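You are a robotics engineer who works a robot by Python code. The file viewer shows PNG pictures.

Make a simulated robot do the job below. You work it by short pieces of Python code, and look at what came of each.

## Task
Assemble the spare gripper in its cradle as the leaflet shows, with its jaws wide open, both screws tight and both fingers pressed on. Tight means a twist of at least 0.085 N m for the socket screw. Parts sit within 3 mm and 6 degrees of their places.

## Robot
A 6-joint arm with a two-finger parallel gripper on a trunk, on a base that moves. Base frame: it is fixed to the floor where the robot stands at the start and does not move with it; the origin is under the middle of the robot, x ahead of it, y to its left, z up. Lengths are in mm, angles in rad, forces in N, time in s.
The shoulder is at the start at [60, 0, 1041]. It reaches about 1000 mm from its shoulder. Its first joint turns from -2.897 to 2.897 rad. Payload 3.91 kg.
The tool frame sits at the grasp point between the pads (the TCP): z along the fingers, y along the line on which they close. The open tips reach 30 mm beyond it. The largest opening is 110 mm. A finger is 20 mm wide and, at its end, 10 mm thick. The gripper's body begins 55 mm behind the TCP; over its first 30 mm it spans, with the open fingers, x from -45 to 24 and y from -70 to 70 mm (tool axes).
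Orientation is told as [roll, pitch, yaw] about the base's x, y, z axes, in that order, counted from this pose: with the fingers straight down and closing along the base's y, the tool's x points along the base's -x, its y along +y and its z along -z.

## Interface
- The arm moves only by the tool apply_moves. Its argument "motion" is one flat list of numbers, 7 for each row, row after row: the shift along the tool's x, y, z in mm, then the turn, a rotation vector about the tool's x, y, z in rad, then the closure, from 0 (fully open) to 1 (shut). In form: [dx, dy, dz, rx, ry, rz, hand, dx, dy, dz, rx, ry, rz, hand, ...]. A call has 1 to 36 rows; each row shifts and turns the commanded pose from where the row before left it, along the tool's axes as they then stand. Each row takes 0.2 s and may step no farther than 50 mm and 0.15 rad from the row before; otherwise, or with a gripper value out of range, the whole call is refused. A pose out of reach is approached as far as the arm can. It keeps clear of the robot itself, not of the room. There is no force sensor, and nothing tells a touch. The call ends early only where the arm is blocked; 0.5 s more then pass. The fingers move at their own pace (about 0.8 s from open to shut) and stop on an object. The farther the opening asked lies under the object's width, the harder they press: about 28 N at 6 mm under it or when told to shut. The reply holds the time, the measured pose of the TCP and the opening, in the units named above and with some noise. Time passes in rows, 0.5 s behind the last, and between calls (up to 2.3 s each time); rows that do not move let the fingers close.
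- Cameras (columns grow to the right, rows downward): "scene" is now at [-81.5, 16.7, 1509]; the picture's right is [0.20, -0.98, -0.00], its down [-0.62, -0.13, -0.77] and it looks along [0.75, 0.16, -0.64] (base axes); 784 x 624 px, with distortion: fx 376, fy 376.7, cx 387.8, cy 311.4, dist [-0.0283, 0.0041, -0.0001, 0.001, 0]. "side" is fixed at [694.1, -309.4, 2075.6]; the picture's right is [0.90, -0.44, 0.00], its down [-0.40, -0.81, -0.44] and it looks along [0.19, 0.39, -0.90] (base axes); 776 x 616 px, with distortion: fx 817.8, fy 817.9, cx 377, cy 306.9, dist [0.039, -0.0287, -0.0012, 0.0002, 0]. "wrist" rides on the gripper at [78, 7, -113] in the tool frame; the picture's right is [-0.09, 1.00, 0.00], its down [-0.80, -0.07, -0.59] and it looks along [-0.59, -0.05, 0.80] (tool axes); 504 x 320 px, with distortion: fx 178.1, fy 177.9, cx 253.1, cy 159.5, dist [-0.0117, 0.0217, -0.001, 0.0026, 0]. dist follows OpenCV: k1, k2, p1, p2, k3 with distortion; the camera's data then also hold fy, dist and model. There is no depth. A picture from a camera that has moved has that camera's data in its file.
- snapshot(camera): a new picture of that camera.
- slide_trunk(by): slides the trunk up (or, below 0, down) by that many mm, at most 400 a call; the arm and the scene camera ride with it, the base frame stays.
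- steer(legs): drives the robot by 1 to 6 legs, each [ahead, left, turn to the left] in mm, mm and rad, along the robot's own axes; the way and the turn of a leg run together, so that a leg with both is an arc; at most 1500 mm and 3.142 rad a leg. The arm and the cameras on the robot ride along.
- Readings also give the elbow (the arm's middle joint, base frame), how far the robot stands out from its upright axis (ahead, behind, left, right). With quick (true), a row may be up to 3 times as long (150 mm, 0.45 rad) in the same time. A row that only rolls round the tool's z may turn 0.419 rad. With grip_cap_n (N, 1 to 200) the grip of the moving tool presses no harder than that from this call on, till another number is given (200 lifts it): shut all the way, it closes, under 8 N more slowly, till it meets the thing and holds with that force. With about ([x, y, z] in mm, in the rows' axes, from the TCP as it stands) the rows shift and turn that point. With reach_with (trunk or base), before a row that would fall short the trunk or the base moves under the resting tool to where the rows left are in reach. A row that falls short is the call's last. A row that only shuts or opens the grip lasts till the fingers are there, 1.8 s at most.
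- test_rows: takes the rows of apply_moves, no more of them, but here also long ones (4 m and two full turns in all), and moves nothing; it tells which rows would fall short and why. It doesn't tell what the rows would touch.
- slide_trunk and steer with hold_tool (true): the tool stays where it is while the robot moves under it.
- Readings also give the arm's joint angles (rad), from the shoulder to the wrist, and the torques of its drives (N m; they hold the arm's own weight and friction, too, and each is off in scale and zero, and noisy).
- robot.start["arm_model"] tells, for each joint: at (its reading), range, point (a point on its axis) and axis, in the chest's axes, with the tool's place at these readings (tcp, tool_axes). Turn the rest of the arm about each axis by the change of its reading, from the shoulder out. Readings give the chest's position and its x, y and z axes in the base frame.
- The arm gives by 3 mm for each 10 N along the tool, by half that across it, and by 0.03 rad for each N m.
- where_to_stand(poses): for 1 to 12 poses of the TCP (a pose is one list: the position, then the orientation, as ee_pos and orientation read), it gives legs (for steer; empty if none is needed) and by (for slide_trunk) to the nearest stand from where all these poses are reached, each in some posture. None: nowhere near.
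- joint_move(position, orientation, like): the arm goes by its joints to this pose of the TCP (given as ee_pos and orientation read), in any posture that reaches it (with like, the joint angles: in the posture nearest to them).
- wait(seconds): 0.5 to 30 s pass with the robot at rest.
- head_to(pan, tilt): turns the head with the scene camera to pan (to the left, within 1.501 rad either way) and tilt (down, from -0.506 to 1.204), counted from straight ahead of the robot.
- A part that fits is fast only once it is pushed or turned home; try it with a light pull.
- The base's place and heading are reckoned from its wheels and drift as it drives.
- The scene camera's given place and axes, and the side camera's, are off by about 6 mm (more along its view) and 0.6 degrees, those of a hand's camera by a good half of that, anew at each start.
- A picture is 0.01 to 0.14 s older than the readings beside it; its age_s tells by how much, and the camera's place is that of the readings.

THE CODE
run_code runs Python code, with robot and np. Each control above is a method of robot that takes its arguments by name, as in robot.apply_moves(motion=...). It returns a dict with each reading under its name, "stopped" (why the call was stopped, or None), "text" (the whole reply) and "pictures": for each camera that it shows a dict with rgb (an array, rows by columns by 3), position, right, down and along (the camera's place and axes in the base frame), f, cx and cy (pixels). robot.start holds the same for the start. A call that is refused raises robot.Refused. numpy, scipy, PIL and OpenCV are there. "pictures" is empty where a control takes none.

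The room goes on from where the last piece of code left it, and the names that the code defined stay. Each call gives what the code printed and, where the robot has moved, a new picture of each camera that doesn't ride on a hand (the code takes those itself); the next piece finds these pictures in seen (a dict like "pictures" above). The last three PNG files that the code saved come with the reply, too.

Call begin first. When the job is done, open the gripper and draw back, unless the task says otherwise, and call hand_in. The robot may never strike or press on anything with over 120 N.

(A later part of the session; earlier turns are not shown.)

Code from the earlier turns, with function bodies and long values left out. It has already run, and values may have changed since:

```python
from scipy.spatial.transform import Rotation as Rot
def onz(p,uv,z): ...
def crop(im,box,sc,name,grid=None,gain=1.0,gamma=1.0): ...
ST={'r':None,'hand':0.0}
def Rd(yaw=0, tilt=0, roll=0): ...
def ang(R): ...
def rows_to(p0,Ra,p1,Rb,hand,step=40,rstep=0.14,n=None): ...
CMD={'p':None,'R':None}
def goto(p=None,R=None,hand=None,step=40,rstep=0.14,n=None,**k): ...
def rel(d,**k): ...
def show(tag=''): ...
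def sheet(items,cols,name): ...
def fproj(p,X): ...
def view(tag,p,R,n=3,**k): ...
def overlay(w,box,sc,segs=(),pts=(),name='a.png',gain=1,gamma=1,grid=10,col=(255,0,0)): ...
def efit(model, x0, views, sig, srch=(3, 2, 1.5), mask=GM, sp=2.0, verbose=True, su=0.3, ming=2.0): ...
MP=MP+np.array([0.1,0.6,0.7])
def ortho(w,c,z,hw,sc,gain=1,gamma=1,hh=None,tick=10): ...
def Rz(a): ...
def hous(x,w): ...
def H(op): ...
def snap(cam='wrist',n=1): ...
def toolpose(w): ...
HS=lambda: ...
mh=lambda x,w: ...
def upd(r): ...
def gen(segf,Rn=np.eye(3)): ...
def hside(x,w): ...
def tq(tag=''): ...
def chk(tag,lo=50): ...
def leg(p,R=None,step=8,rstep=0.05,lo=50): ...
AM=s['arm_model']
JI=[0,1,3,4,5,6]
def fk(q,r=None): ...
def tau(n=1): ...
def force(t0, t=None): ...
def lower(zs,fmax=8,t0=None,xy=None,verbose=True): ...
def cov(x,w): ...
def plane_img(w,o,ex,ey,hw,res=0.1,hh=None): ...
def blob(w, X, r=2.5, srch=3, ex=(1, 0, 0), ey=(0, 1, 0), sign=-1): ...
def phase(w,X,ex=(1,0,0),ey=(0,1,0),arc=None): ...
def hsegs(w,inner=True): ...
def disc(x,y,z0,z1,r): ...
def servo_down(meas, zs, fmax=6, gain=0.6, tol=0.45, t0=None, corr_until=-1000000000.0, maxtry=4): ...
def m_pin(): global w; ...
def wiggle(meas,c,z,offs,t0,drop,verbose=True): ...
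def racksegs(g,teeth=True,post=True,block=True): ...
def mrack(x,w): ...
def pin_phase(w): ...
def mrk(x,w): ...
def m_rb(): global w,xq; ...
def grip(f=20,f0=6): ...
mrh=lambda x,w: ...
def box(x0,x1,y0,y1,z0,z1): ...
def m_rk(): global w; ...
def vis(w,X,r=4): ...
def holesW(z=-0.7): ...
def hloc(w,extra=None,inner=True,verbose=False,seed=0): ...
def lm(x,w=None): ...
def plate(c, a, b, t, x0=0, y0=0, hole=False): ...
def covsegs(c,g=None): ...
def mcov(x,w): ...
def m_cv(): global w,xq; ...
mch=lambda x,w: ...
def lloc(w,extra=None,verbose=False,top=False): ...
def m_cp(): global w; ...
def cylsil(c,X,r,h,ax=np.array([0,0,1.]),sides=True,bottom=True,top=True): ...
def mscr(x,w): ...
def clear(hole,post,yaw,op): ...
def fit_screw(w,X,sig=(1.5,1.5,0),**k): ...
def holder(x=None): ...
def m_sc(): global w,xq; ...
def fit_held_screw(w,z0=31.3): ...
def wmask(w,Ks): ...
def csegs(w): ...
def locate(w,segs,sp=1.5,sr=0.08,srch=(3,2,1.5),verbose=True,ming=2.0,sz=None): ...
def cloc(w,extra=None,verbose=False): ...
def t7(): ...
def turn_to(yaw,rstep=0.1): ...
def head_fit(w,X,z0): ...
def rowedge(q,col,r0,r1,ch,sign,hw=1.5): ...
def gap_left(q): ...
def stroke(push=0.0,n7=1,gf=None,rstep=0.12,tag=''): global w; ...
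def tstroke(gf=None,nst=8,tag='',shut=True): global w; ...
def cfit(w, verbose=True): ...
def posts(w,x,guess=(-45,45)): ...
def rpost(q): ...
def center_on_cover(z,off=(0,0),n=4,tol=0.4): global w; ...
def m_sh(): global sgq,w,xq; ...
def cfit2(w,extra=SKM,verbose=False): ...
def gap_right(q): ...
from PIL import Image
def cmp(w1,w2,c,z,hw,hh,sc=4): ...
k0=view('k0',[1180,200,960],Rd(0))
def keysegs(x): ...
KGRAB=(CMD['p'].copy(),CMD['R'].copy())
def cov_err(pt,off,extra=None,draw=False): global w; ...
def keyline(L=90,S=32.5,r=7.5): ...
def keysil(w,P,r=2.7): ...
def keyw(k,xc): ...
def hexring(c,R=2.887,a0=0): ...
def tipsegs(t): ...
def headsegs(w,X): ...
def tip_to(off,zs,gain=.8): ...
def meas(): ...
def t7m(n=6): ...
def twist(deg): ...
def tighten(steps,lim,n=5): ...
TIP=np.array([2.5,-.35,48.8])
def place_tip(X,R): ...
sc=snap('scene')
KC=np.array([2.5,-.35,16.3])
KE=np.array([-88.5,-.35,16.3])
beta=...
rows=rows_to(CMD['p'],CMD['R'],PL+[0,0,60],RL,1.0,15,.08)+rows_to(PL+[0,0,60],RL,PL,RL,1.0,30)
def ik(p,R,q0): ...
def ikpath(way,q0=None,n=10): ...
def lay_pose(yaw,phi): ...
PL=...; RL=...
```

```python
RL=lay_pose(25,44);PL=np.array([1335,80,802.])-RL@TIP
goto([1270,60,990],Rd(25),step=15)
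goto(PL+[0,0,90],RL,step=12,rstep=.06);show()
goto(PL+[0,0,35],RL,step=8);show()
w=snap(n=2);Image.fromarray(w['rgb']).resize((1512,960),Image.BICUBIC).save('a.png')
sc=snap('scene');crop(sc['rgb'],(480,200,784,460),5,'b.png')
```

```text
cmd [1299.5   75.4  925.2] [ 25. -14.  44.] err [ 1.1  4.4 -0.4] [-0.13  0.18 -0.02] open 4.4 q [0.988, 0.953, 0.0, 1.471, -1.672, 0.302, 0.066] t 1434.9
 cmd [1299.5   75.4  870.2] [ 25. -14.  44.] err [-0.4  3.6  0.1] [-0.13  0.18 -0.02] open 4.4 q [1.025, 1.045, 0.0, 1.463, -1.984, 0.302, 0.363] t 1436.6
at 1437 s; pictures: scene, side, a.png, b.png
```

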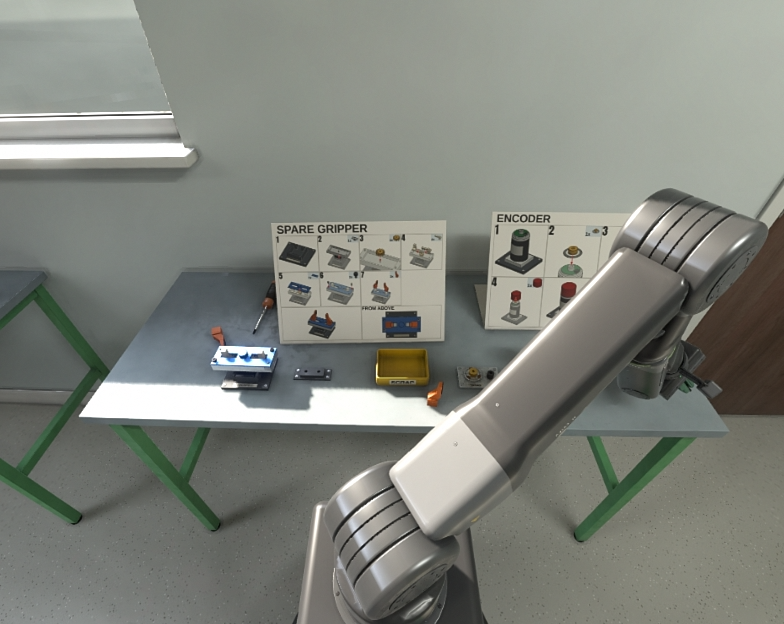

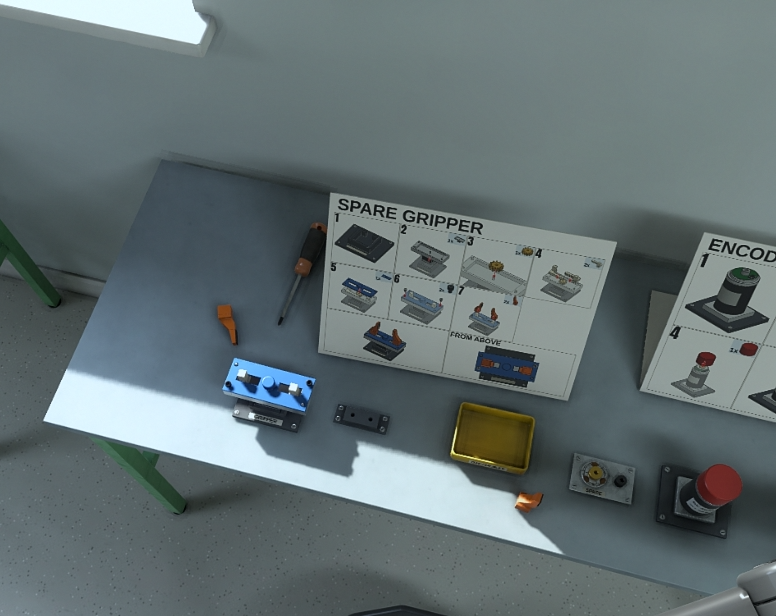

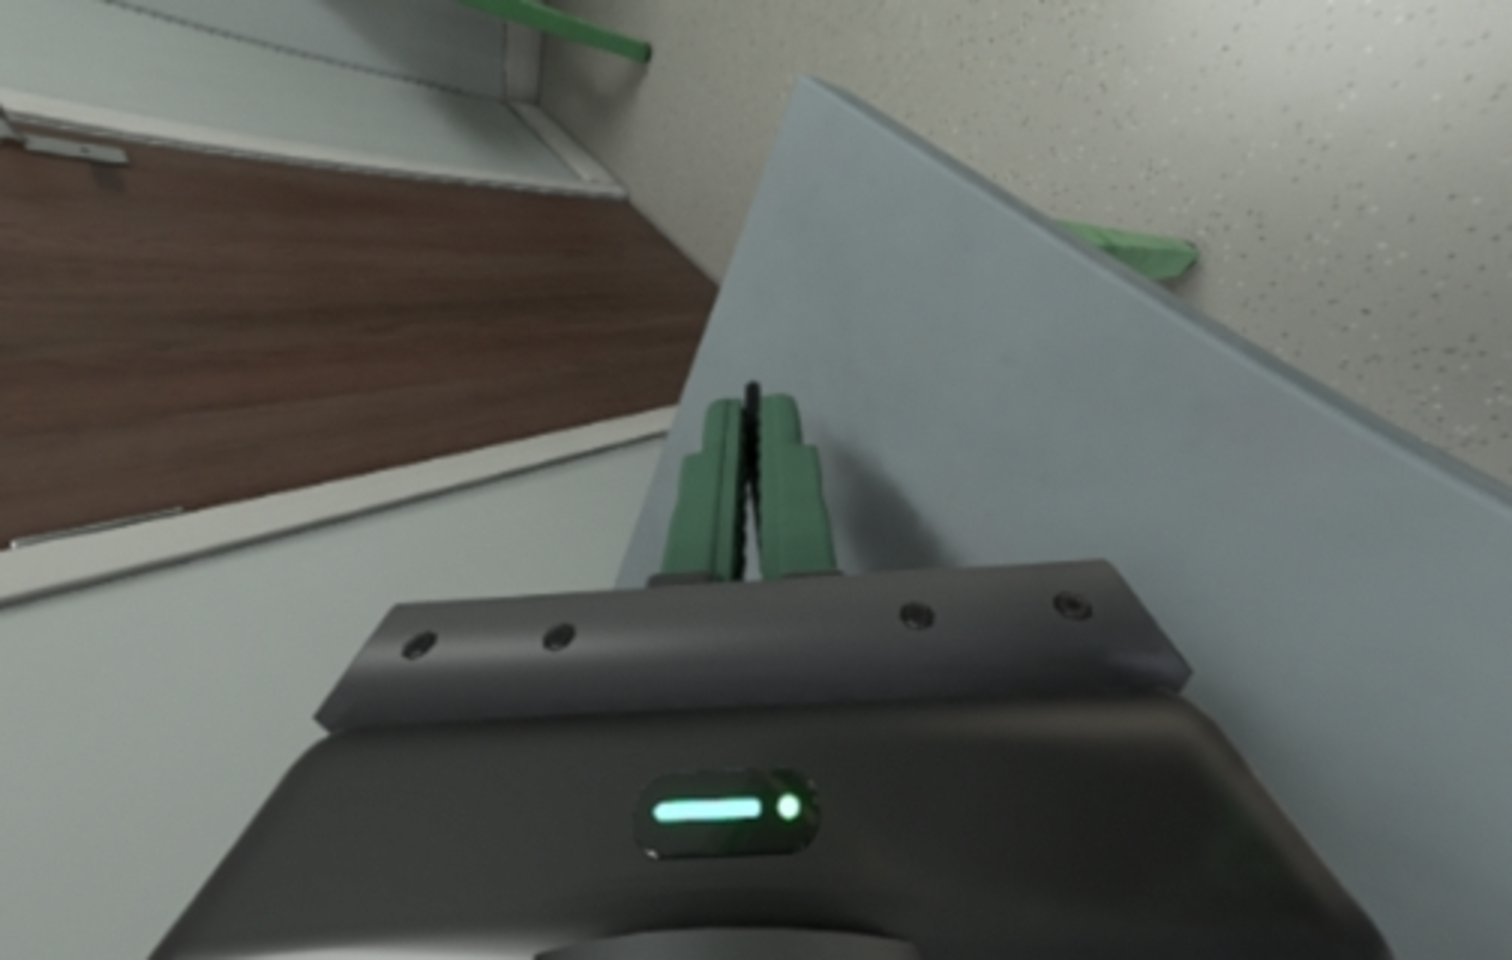

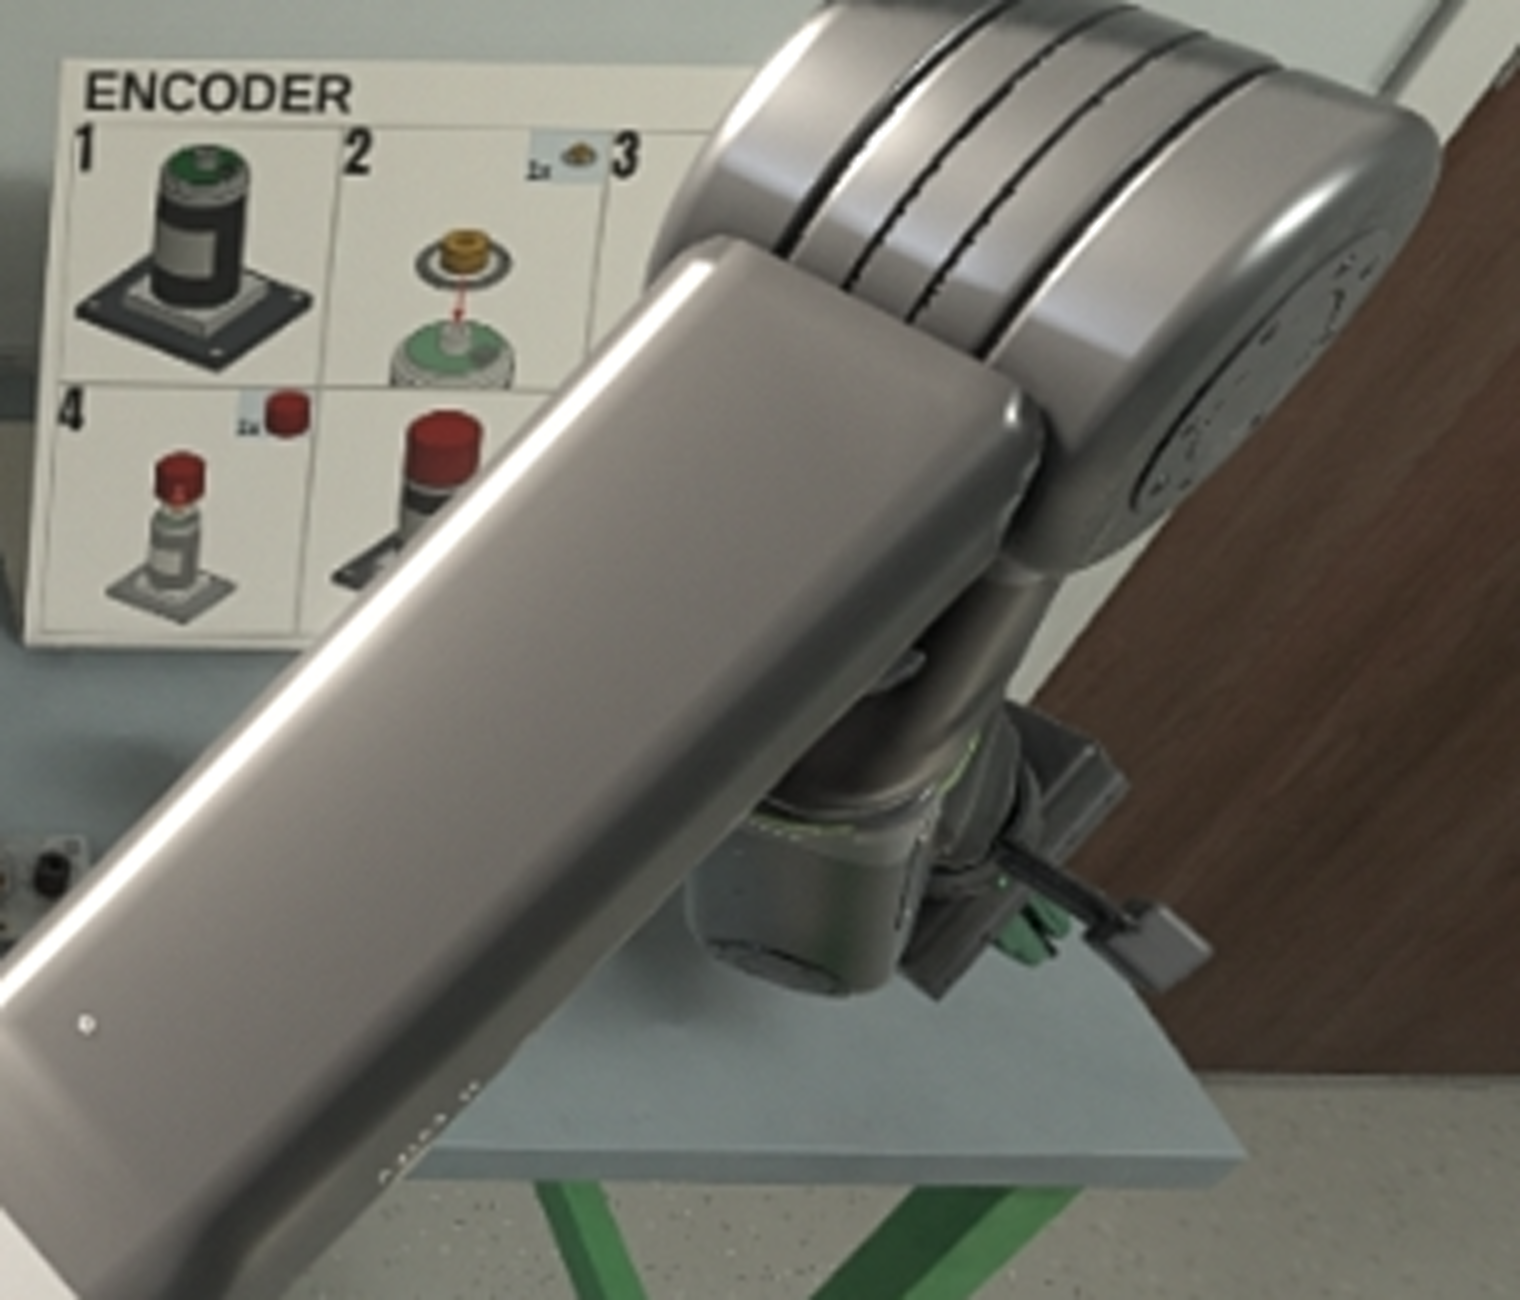

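```python
print('edge',onz(w,(805/3,78/3),799.5).round(0),onz(w,(680/3,402/3),799.5).round(0))
PL=PL+[-15,0,0]
goto(PL+[0,0,7],step=6);t0=tau(3)
ok=lower(PL[2]+np.arange(5,-5,-1.),fmax=1.8,t0=t0)
IMS=[snap(n=2)]
if not ok:
    goto(hand=H(9));IMS.append(snap());print(force(t0).round(1))
    d=RL[:,2].copy();d[2]=0;d/=np.linalg.norm(d)
    goto(CMD['p']-d*8+[0,0,-1.5],step=1.5);IMS.append(snap());print(force(t0).round(1))
sheet([crop(q['rgb'],(200,100,310,200),6,None,10) for q in IMS],3,'a.png')
```

```text
edge [1395.    7.  800.] [1397.  148.  800.]
z 840.2 err [1.2 6.3 0.3] F [0.2 0.5 0.1] open 4.4
z 839.2 err [-0.   5.2 -0.3] F [ 0.2  0.6 -0.2] open 4.4
z 838.2 err [-0.1  4.9  0.5] F [ 1.2  1.  -1. ] open 4.4
z 837.2 err [0.2 4.6 0.2] F [-0.   0.6  0.1] open 4.4
z 836.2 err [-1.8  3.9  0.5] F [ 0.1  0.6 -0.1] open 4.4
z 835.2 err [-0.7  4.3 -0.4] F [ 0.3  0.5 -0.5] open 4.4
z 834.2 err [1.1 4.8 0.9] F [ 0.6  0.6 -0.2] open 4.4
z 833.2 err [1.8 4.8 1.4] F [1.9 1.9 1.2] open 4.4
z 832.2 err [0.8 4.7 1.7] F [-0.6  0.9  5.3] open 4.4
[-1.3  0.8  6.1]
[6.8 0.6 4.2]
at 1446 s; pictures: scene, side, a.png
```

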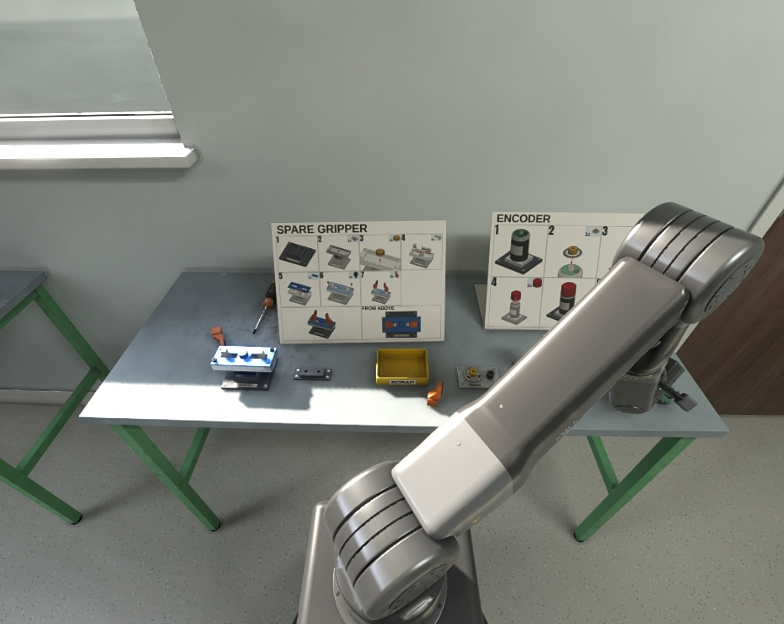

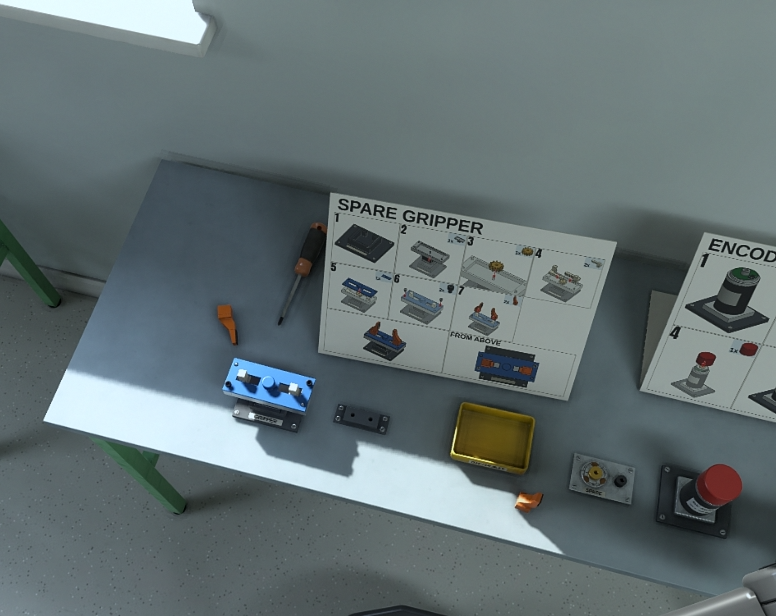

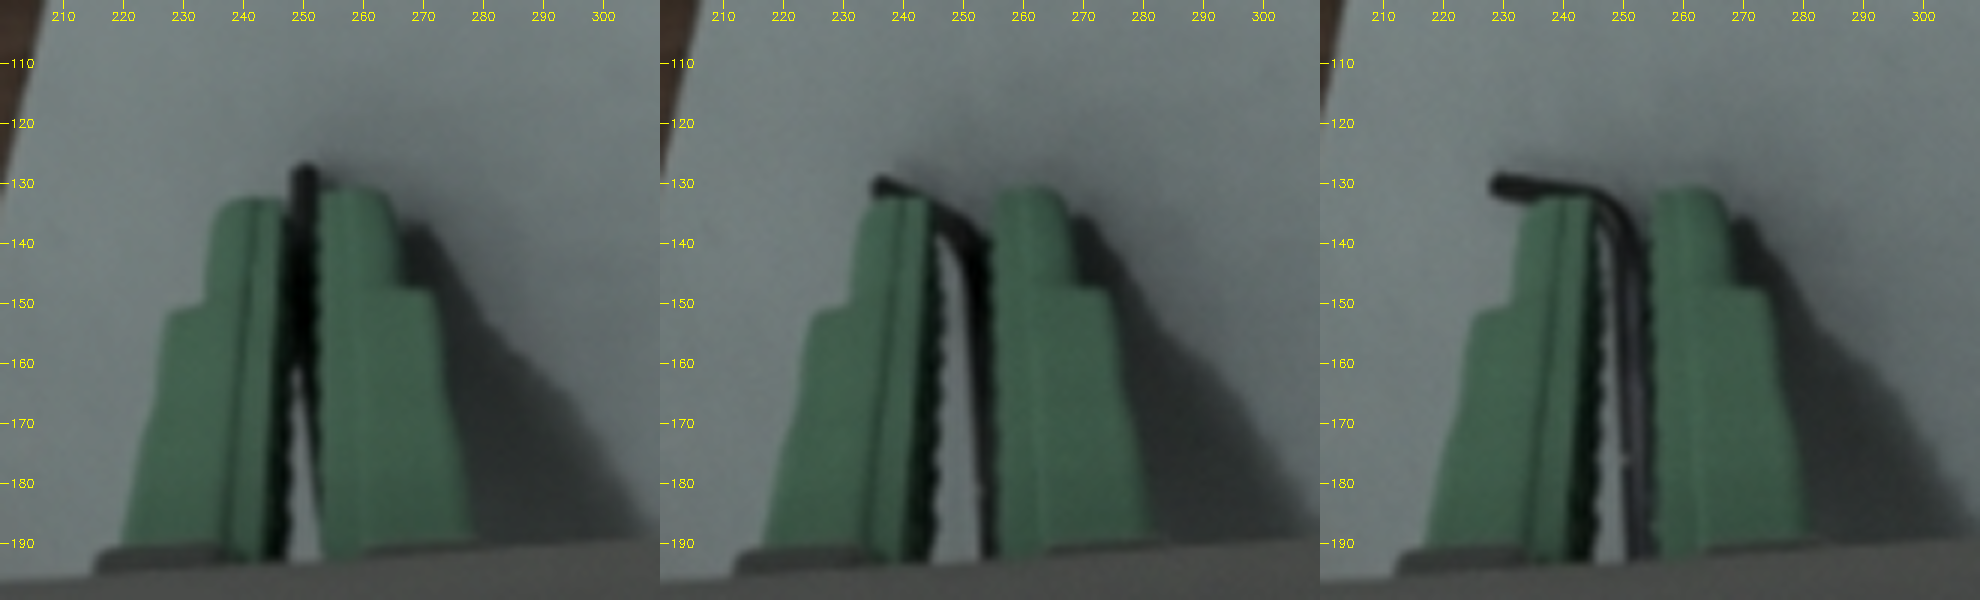

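```python
goto(CMD['p']-d*3+[0,0,4],step=2);goto(CMD['p']-d*4+[0,0,20],step=5);goto(CMD['p']+[10,0,70],step=12)
goto([1285,90,960],Rd(25),step=12,rstep=.08,hand=H(16))
w=view('k5',[1285,105,900],Rd(25),step=15)
Image.fromarray(ortho(w,(1285,115),802,70,7)).save('a.png')
```

```text
k5 cmd [1285.  105.  900.] [25. -0.  0.] err [ 0.3  3.7 -2. ] [-0.26  0.01 -0.02] open 15.7 q [0.925, 1.161, 0.0, 0.712, -0.003, 1.271, -1.328] t 1454.4
at 1454 s; pictures: scene, side, a.png
```

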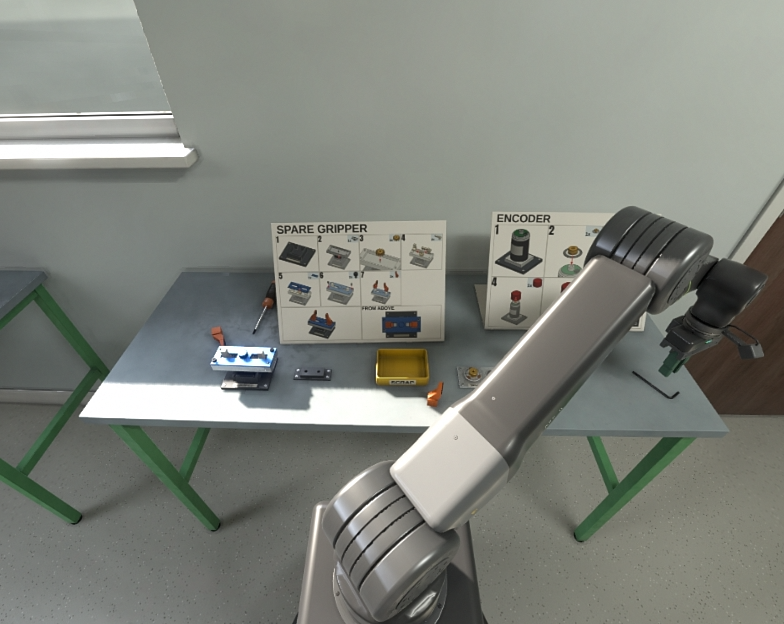

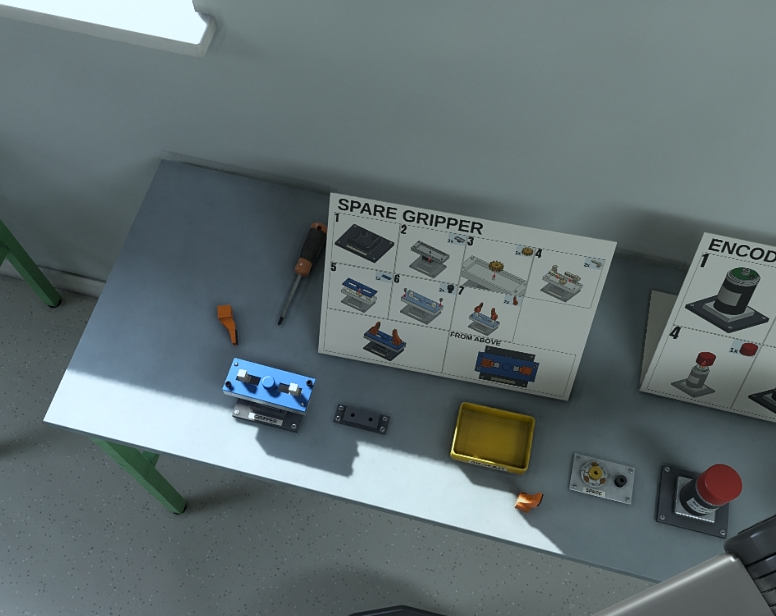

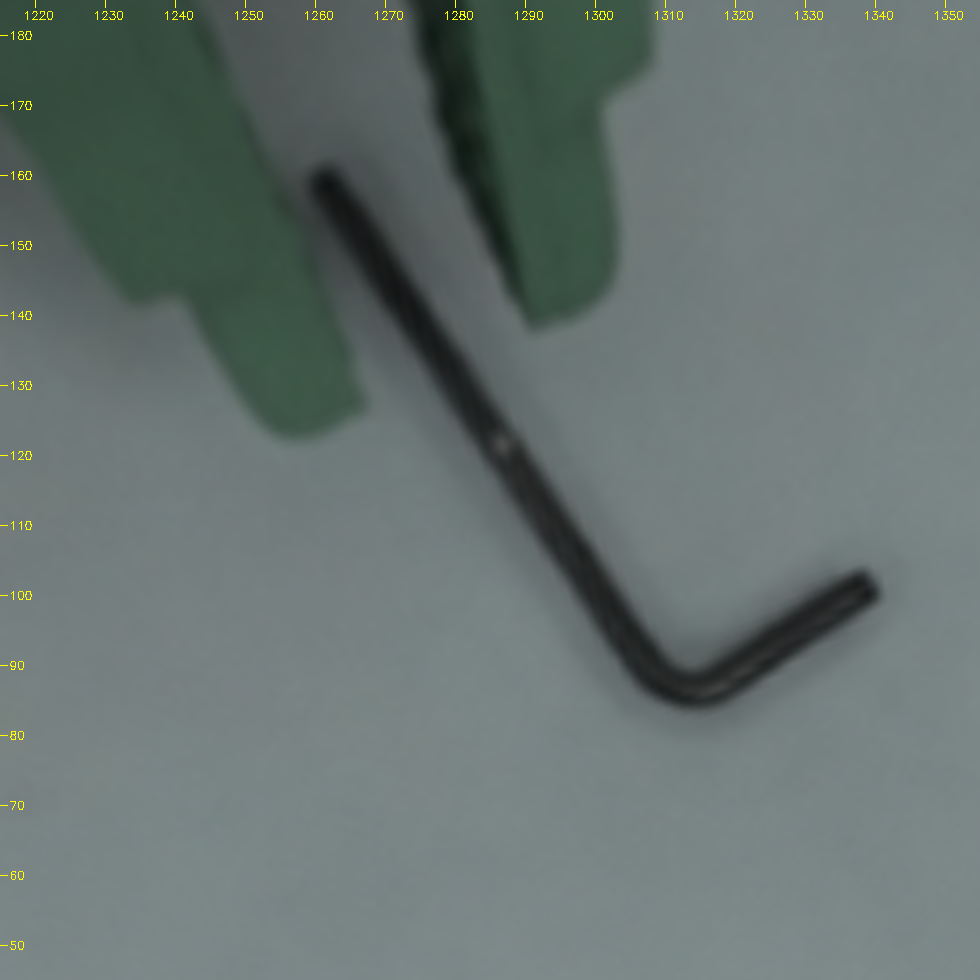

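```python
KX=np.array([1312,84,802.3,-146.2])
G=KX[:3]+Rz(KX[3])@np.array([0,-33,0])
turn_to(-60,.3);turn_to(KX[3],.3)
w=view('k6',[G[0],G[1]-3,850],Rd(KX[3]),step=12)
def kfit():
    global w
    w=snap(n=3);x=efit(lambda x,w_:keysegs(x),KX,[w],[3,3,0.01,2],srch=(4,2,1.5));p,R=toolpose(w);c=(x[:3]+Rz(x[3])@np.array([0,-33,0])-p)@R;print('grip point in tool',c.round(1));return x,c
x,c=kfit()
goto(CMD['p']+CMD['R']@np.array([c[0],c[1]+.35,0])+[0,0,-13],Rd(x[3]),step=5)
x,c=kfit();a=overlay(w,(180,40,330,200),6,keysegs(x))
t0=tau(3)
if np.abs(c[:2]).max()<3:
    ok=lower(np.arange(835,825,-.8),fmax=2.0,t0=t0,verbose=False);print(ok,CMD['p'],force(t0).round(1))
    goto(hand=H(9));grip(200,6)
    rel([0,0,4]);goto(CMD['p']+[0,0,10],step=3);print(ST['r']['opening'])
    wl=snap(n=2);crop(wl['rgb'],(190,40,320,200),6,'b.png',10)
```

```text
k6 cmd [1293.6  108.4  850. ] [-146.2   -0.     0. ] err [-0.5  3.6 -0.2] [-0.05  0.17  0.1 ] open 15.7 q [0.93, 1.243, 0.0, 0.677, 0.0, 1.222, 1.651] t 1459.4
fit [1312.4    84.26  802.3  -146.33] sd [1.68 2.5  0.01 0.25] n 76 med 0.17
grip point in tool [-1.3 -1.5 47.1]
fit [1310.63   82.83  802.3  -148.42] sd [0.31 0.29 0.01 0.3 ] n 71 med 0.6
grip point in tool [-0.8 -3.  33.8]
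at 1461 s; pictures: scene, side, a.png
```

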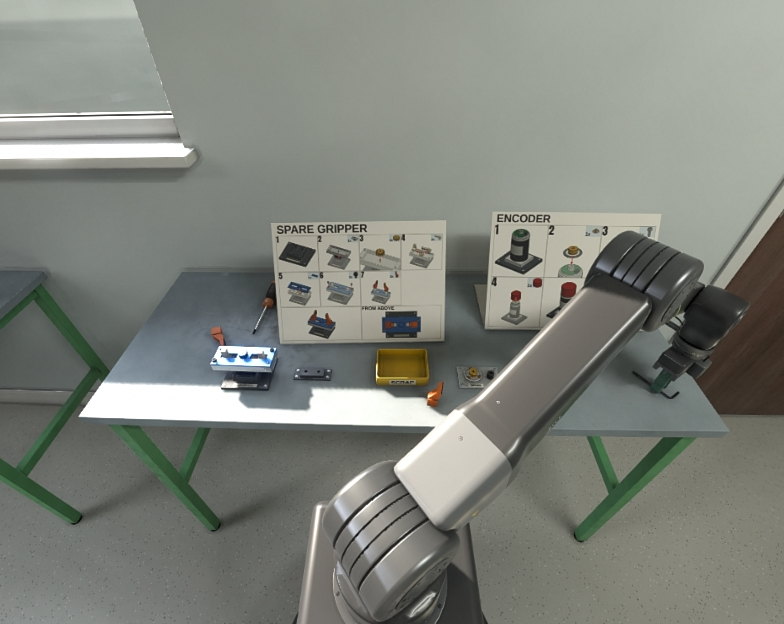

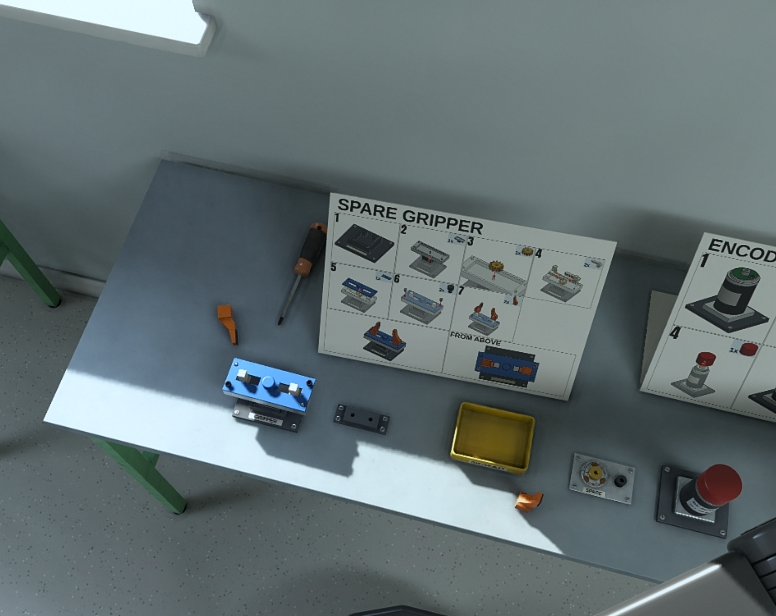

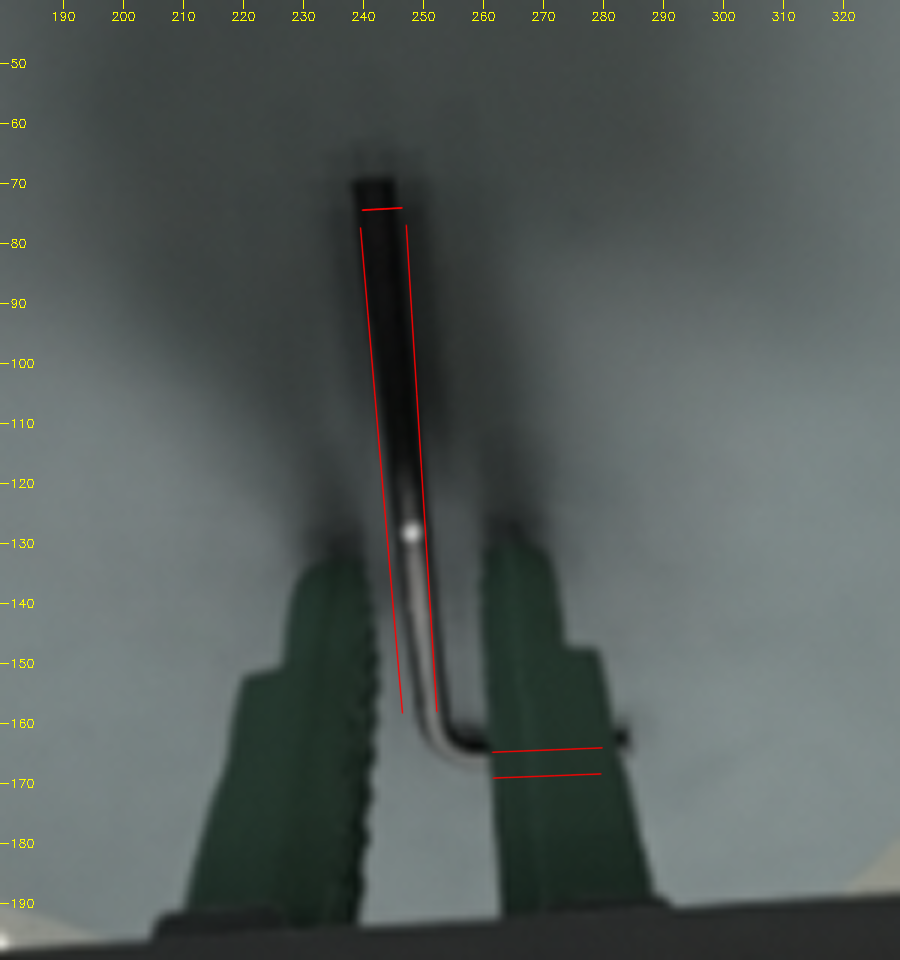

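```python
ok=lower(np.arange(835,825,-.8),fmax=2.0,t0=t0,verbose=False);print(ok,CMD['p'],force(t0).round(1));zg=CMD['p'][2]
goto(hand=H(9));grip(200,6)
rel([0,0,4]);goto(CMD['p']+[0,0,12],step=3);print(ST['r']['opening']);assert ST['r']['opening']>4
wl=snap(n=2)
PH=KGRAB[0]+KGRAB[1]@np.array([4,0,0])
leg([1250,130,850],Rd(-80),step=6,rstep=.07,lo=4)
leg([PH[0],PH[1],848],KGRAB[1],step=6,rstep=.07,lo=4)
goto([PH[0],PH[1],835],step=4);t0=tau(3)
ok=lower(np.arange(834,825,-.8),fmax=2.0,t0=t0,verbose=False);print(ok,CMD['p'],force(t0).round(1))
goto(hand=H(14));goto(CMD['p']+[0,0,15],step=3)
w=view('k7',[1180,200,960],Rd(0),step=15)
sheet([ortho(q,(1180,200),802,70,6) for q in(k0,w)],2,'a.png')
```

```text
False [1293.426  106.736  829.4  ] [-0.4  0.3  3.1]
grip 5.4 5.4
5.4
[1250.  130.  850.] open 5.4 tq [0.57, -31.92, 0.44, -8.23, -0.79, 0.08, -0.15] t 1472.9
[1185.  210.  848.] open 5.4 tq [0.28, -31.68, 0.37, -8.08, -0.71, 0.11, -0.09] t 1477.0
False [1184.689  209.584  827.6  ] [-0.4 -0.1  3.6]
k7 cmd [1180.  200.  960.] [ 0. -0. -0.] err [-0.9  3.2  0.9] [-0.11  0.23  0.06] open 13.4 q [0.723, 1.035, 0.0, 0.778, 0.0, 1.33, -0.689] t 1487.2
at 1487 s; pictures: scene, side, a.png
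```

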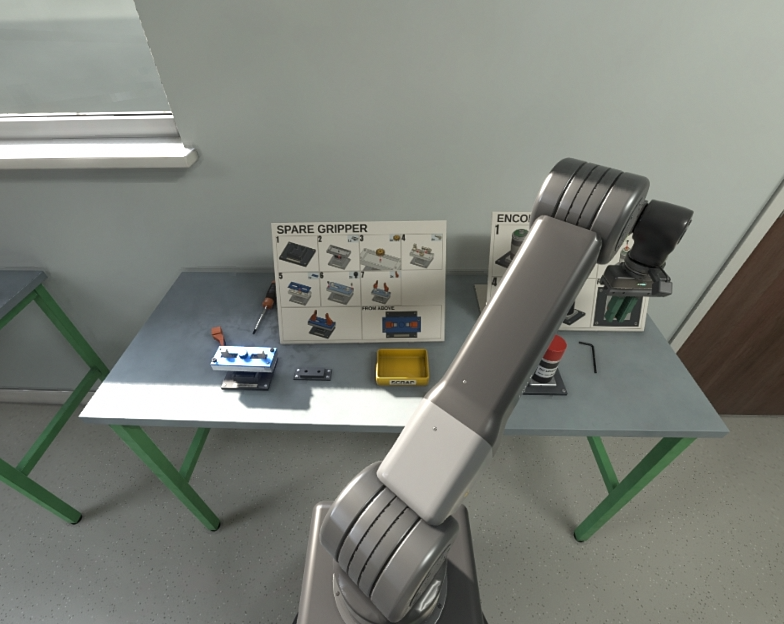

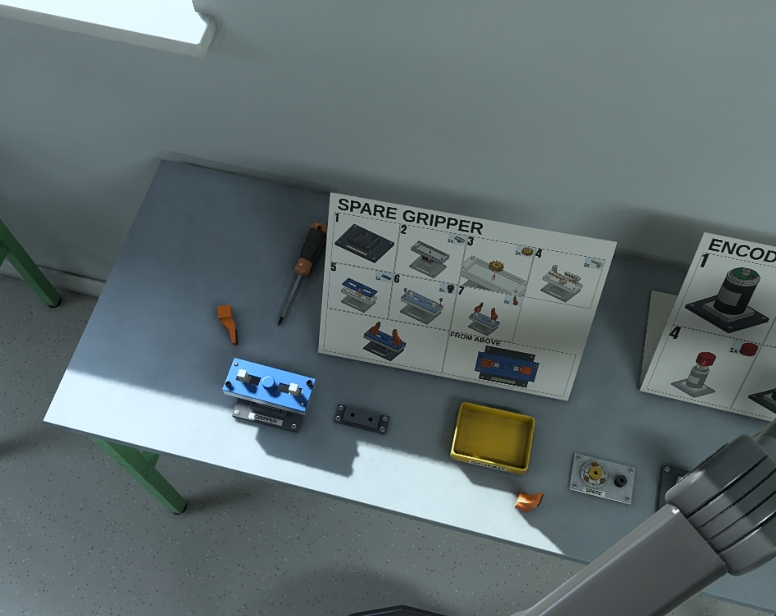

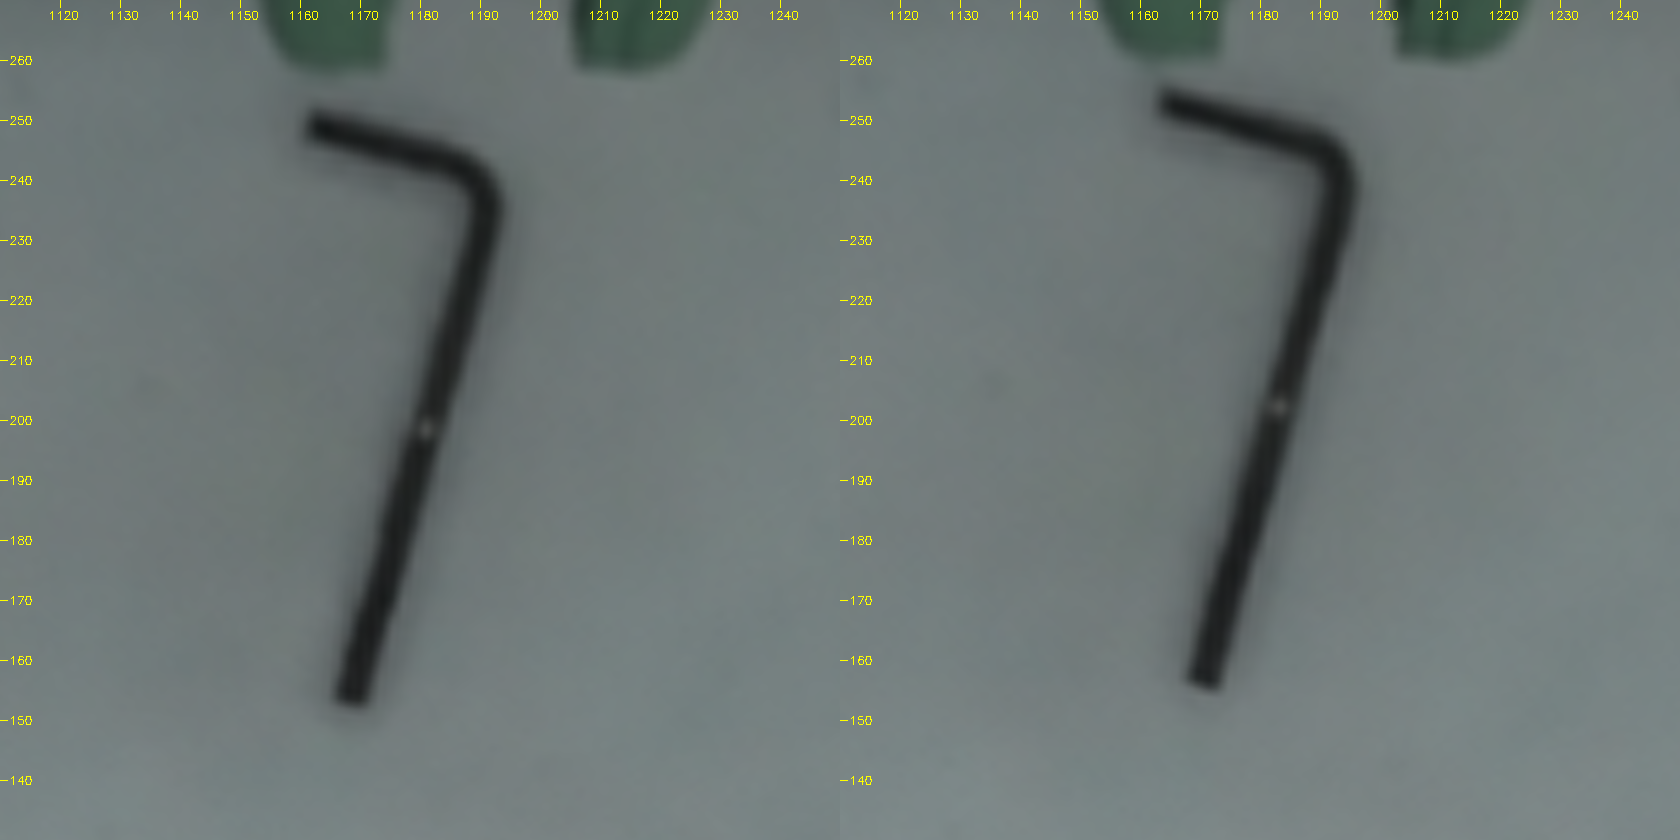

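```python
goto([1180,150,1020],Rd(0),step=25,hand=H(40))
goto([800,100,1020],Rd(0),step=40)
FB=[]
for i,(yaw,d_) in enumerate(((0,25),(90,25),(-90,25),(-170,20))):
    R=Rd(yaw);p=np.array([783,60,935.])-R[:,0]*d_
    goto(R=Rd((yaw+ang(CMD['R'])[0])/2),rstep=.3);goto(R=R,rstep=.3)
    FB.append(view('fb%d'%i,p,R,step=20,n=4))
ims=[]
for q in FB:
    c=fproj(q,np.array([783,60,835.]))[0];ims.append(crop(q['rgb'],(c[0]-45,c[1]-40,c[0]+45,c[1]+50),10,None,10,gamma=.8))
sheet(ims[:2],2,'a.png');sheet(ims[2:],2,'b.png')
```

```text
fb0 cmd [783.  85. 935.] [-0. -0.  0.] err [-2.8  4.7 -0.8] [ 0.23 -0.06  0.06] open 40.4 q [0.087, 0.517, 0.0, 1.89, -0.002, 0.731, -0.054] t 1493.7
fb1 cmd [758.  60. 935.] [90. -0.  0.] err [-1.3  1.8  0.4] [0.06 0.23 0.01] open 40.4 q [0.031, 0.464, 0.0, 1.97, 0.005, 0.705, -1.573] t 1497.4
fb2 cmd [808.  60. 935.] [-90.  -0.   0.] err [-0.1  3.8  0.1] [ 0.11  0.06 -0.13] open 40.4 q [0.173, 0.487, 0.0, 1.934, 0.002, 0.719, 1.429] t 1502.3
fb3 cmd [786.5  40.3 935. ] [-170.   -0.    0.] err [-0.3  2.1  1.8] [ 0.25 -0.07  0.06] open 40.4 q [0.113, 0.442, 0.0, 2.009, -0.002, 0.686, 2.883] t 1505.6
at 1506 s; pictures: scene, side, a.png, b.png
```

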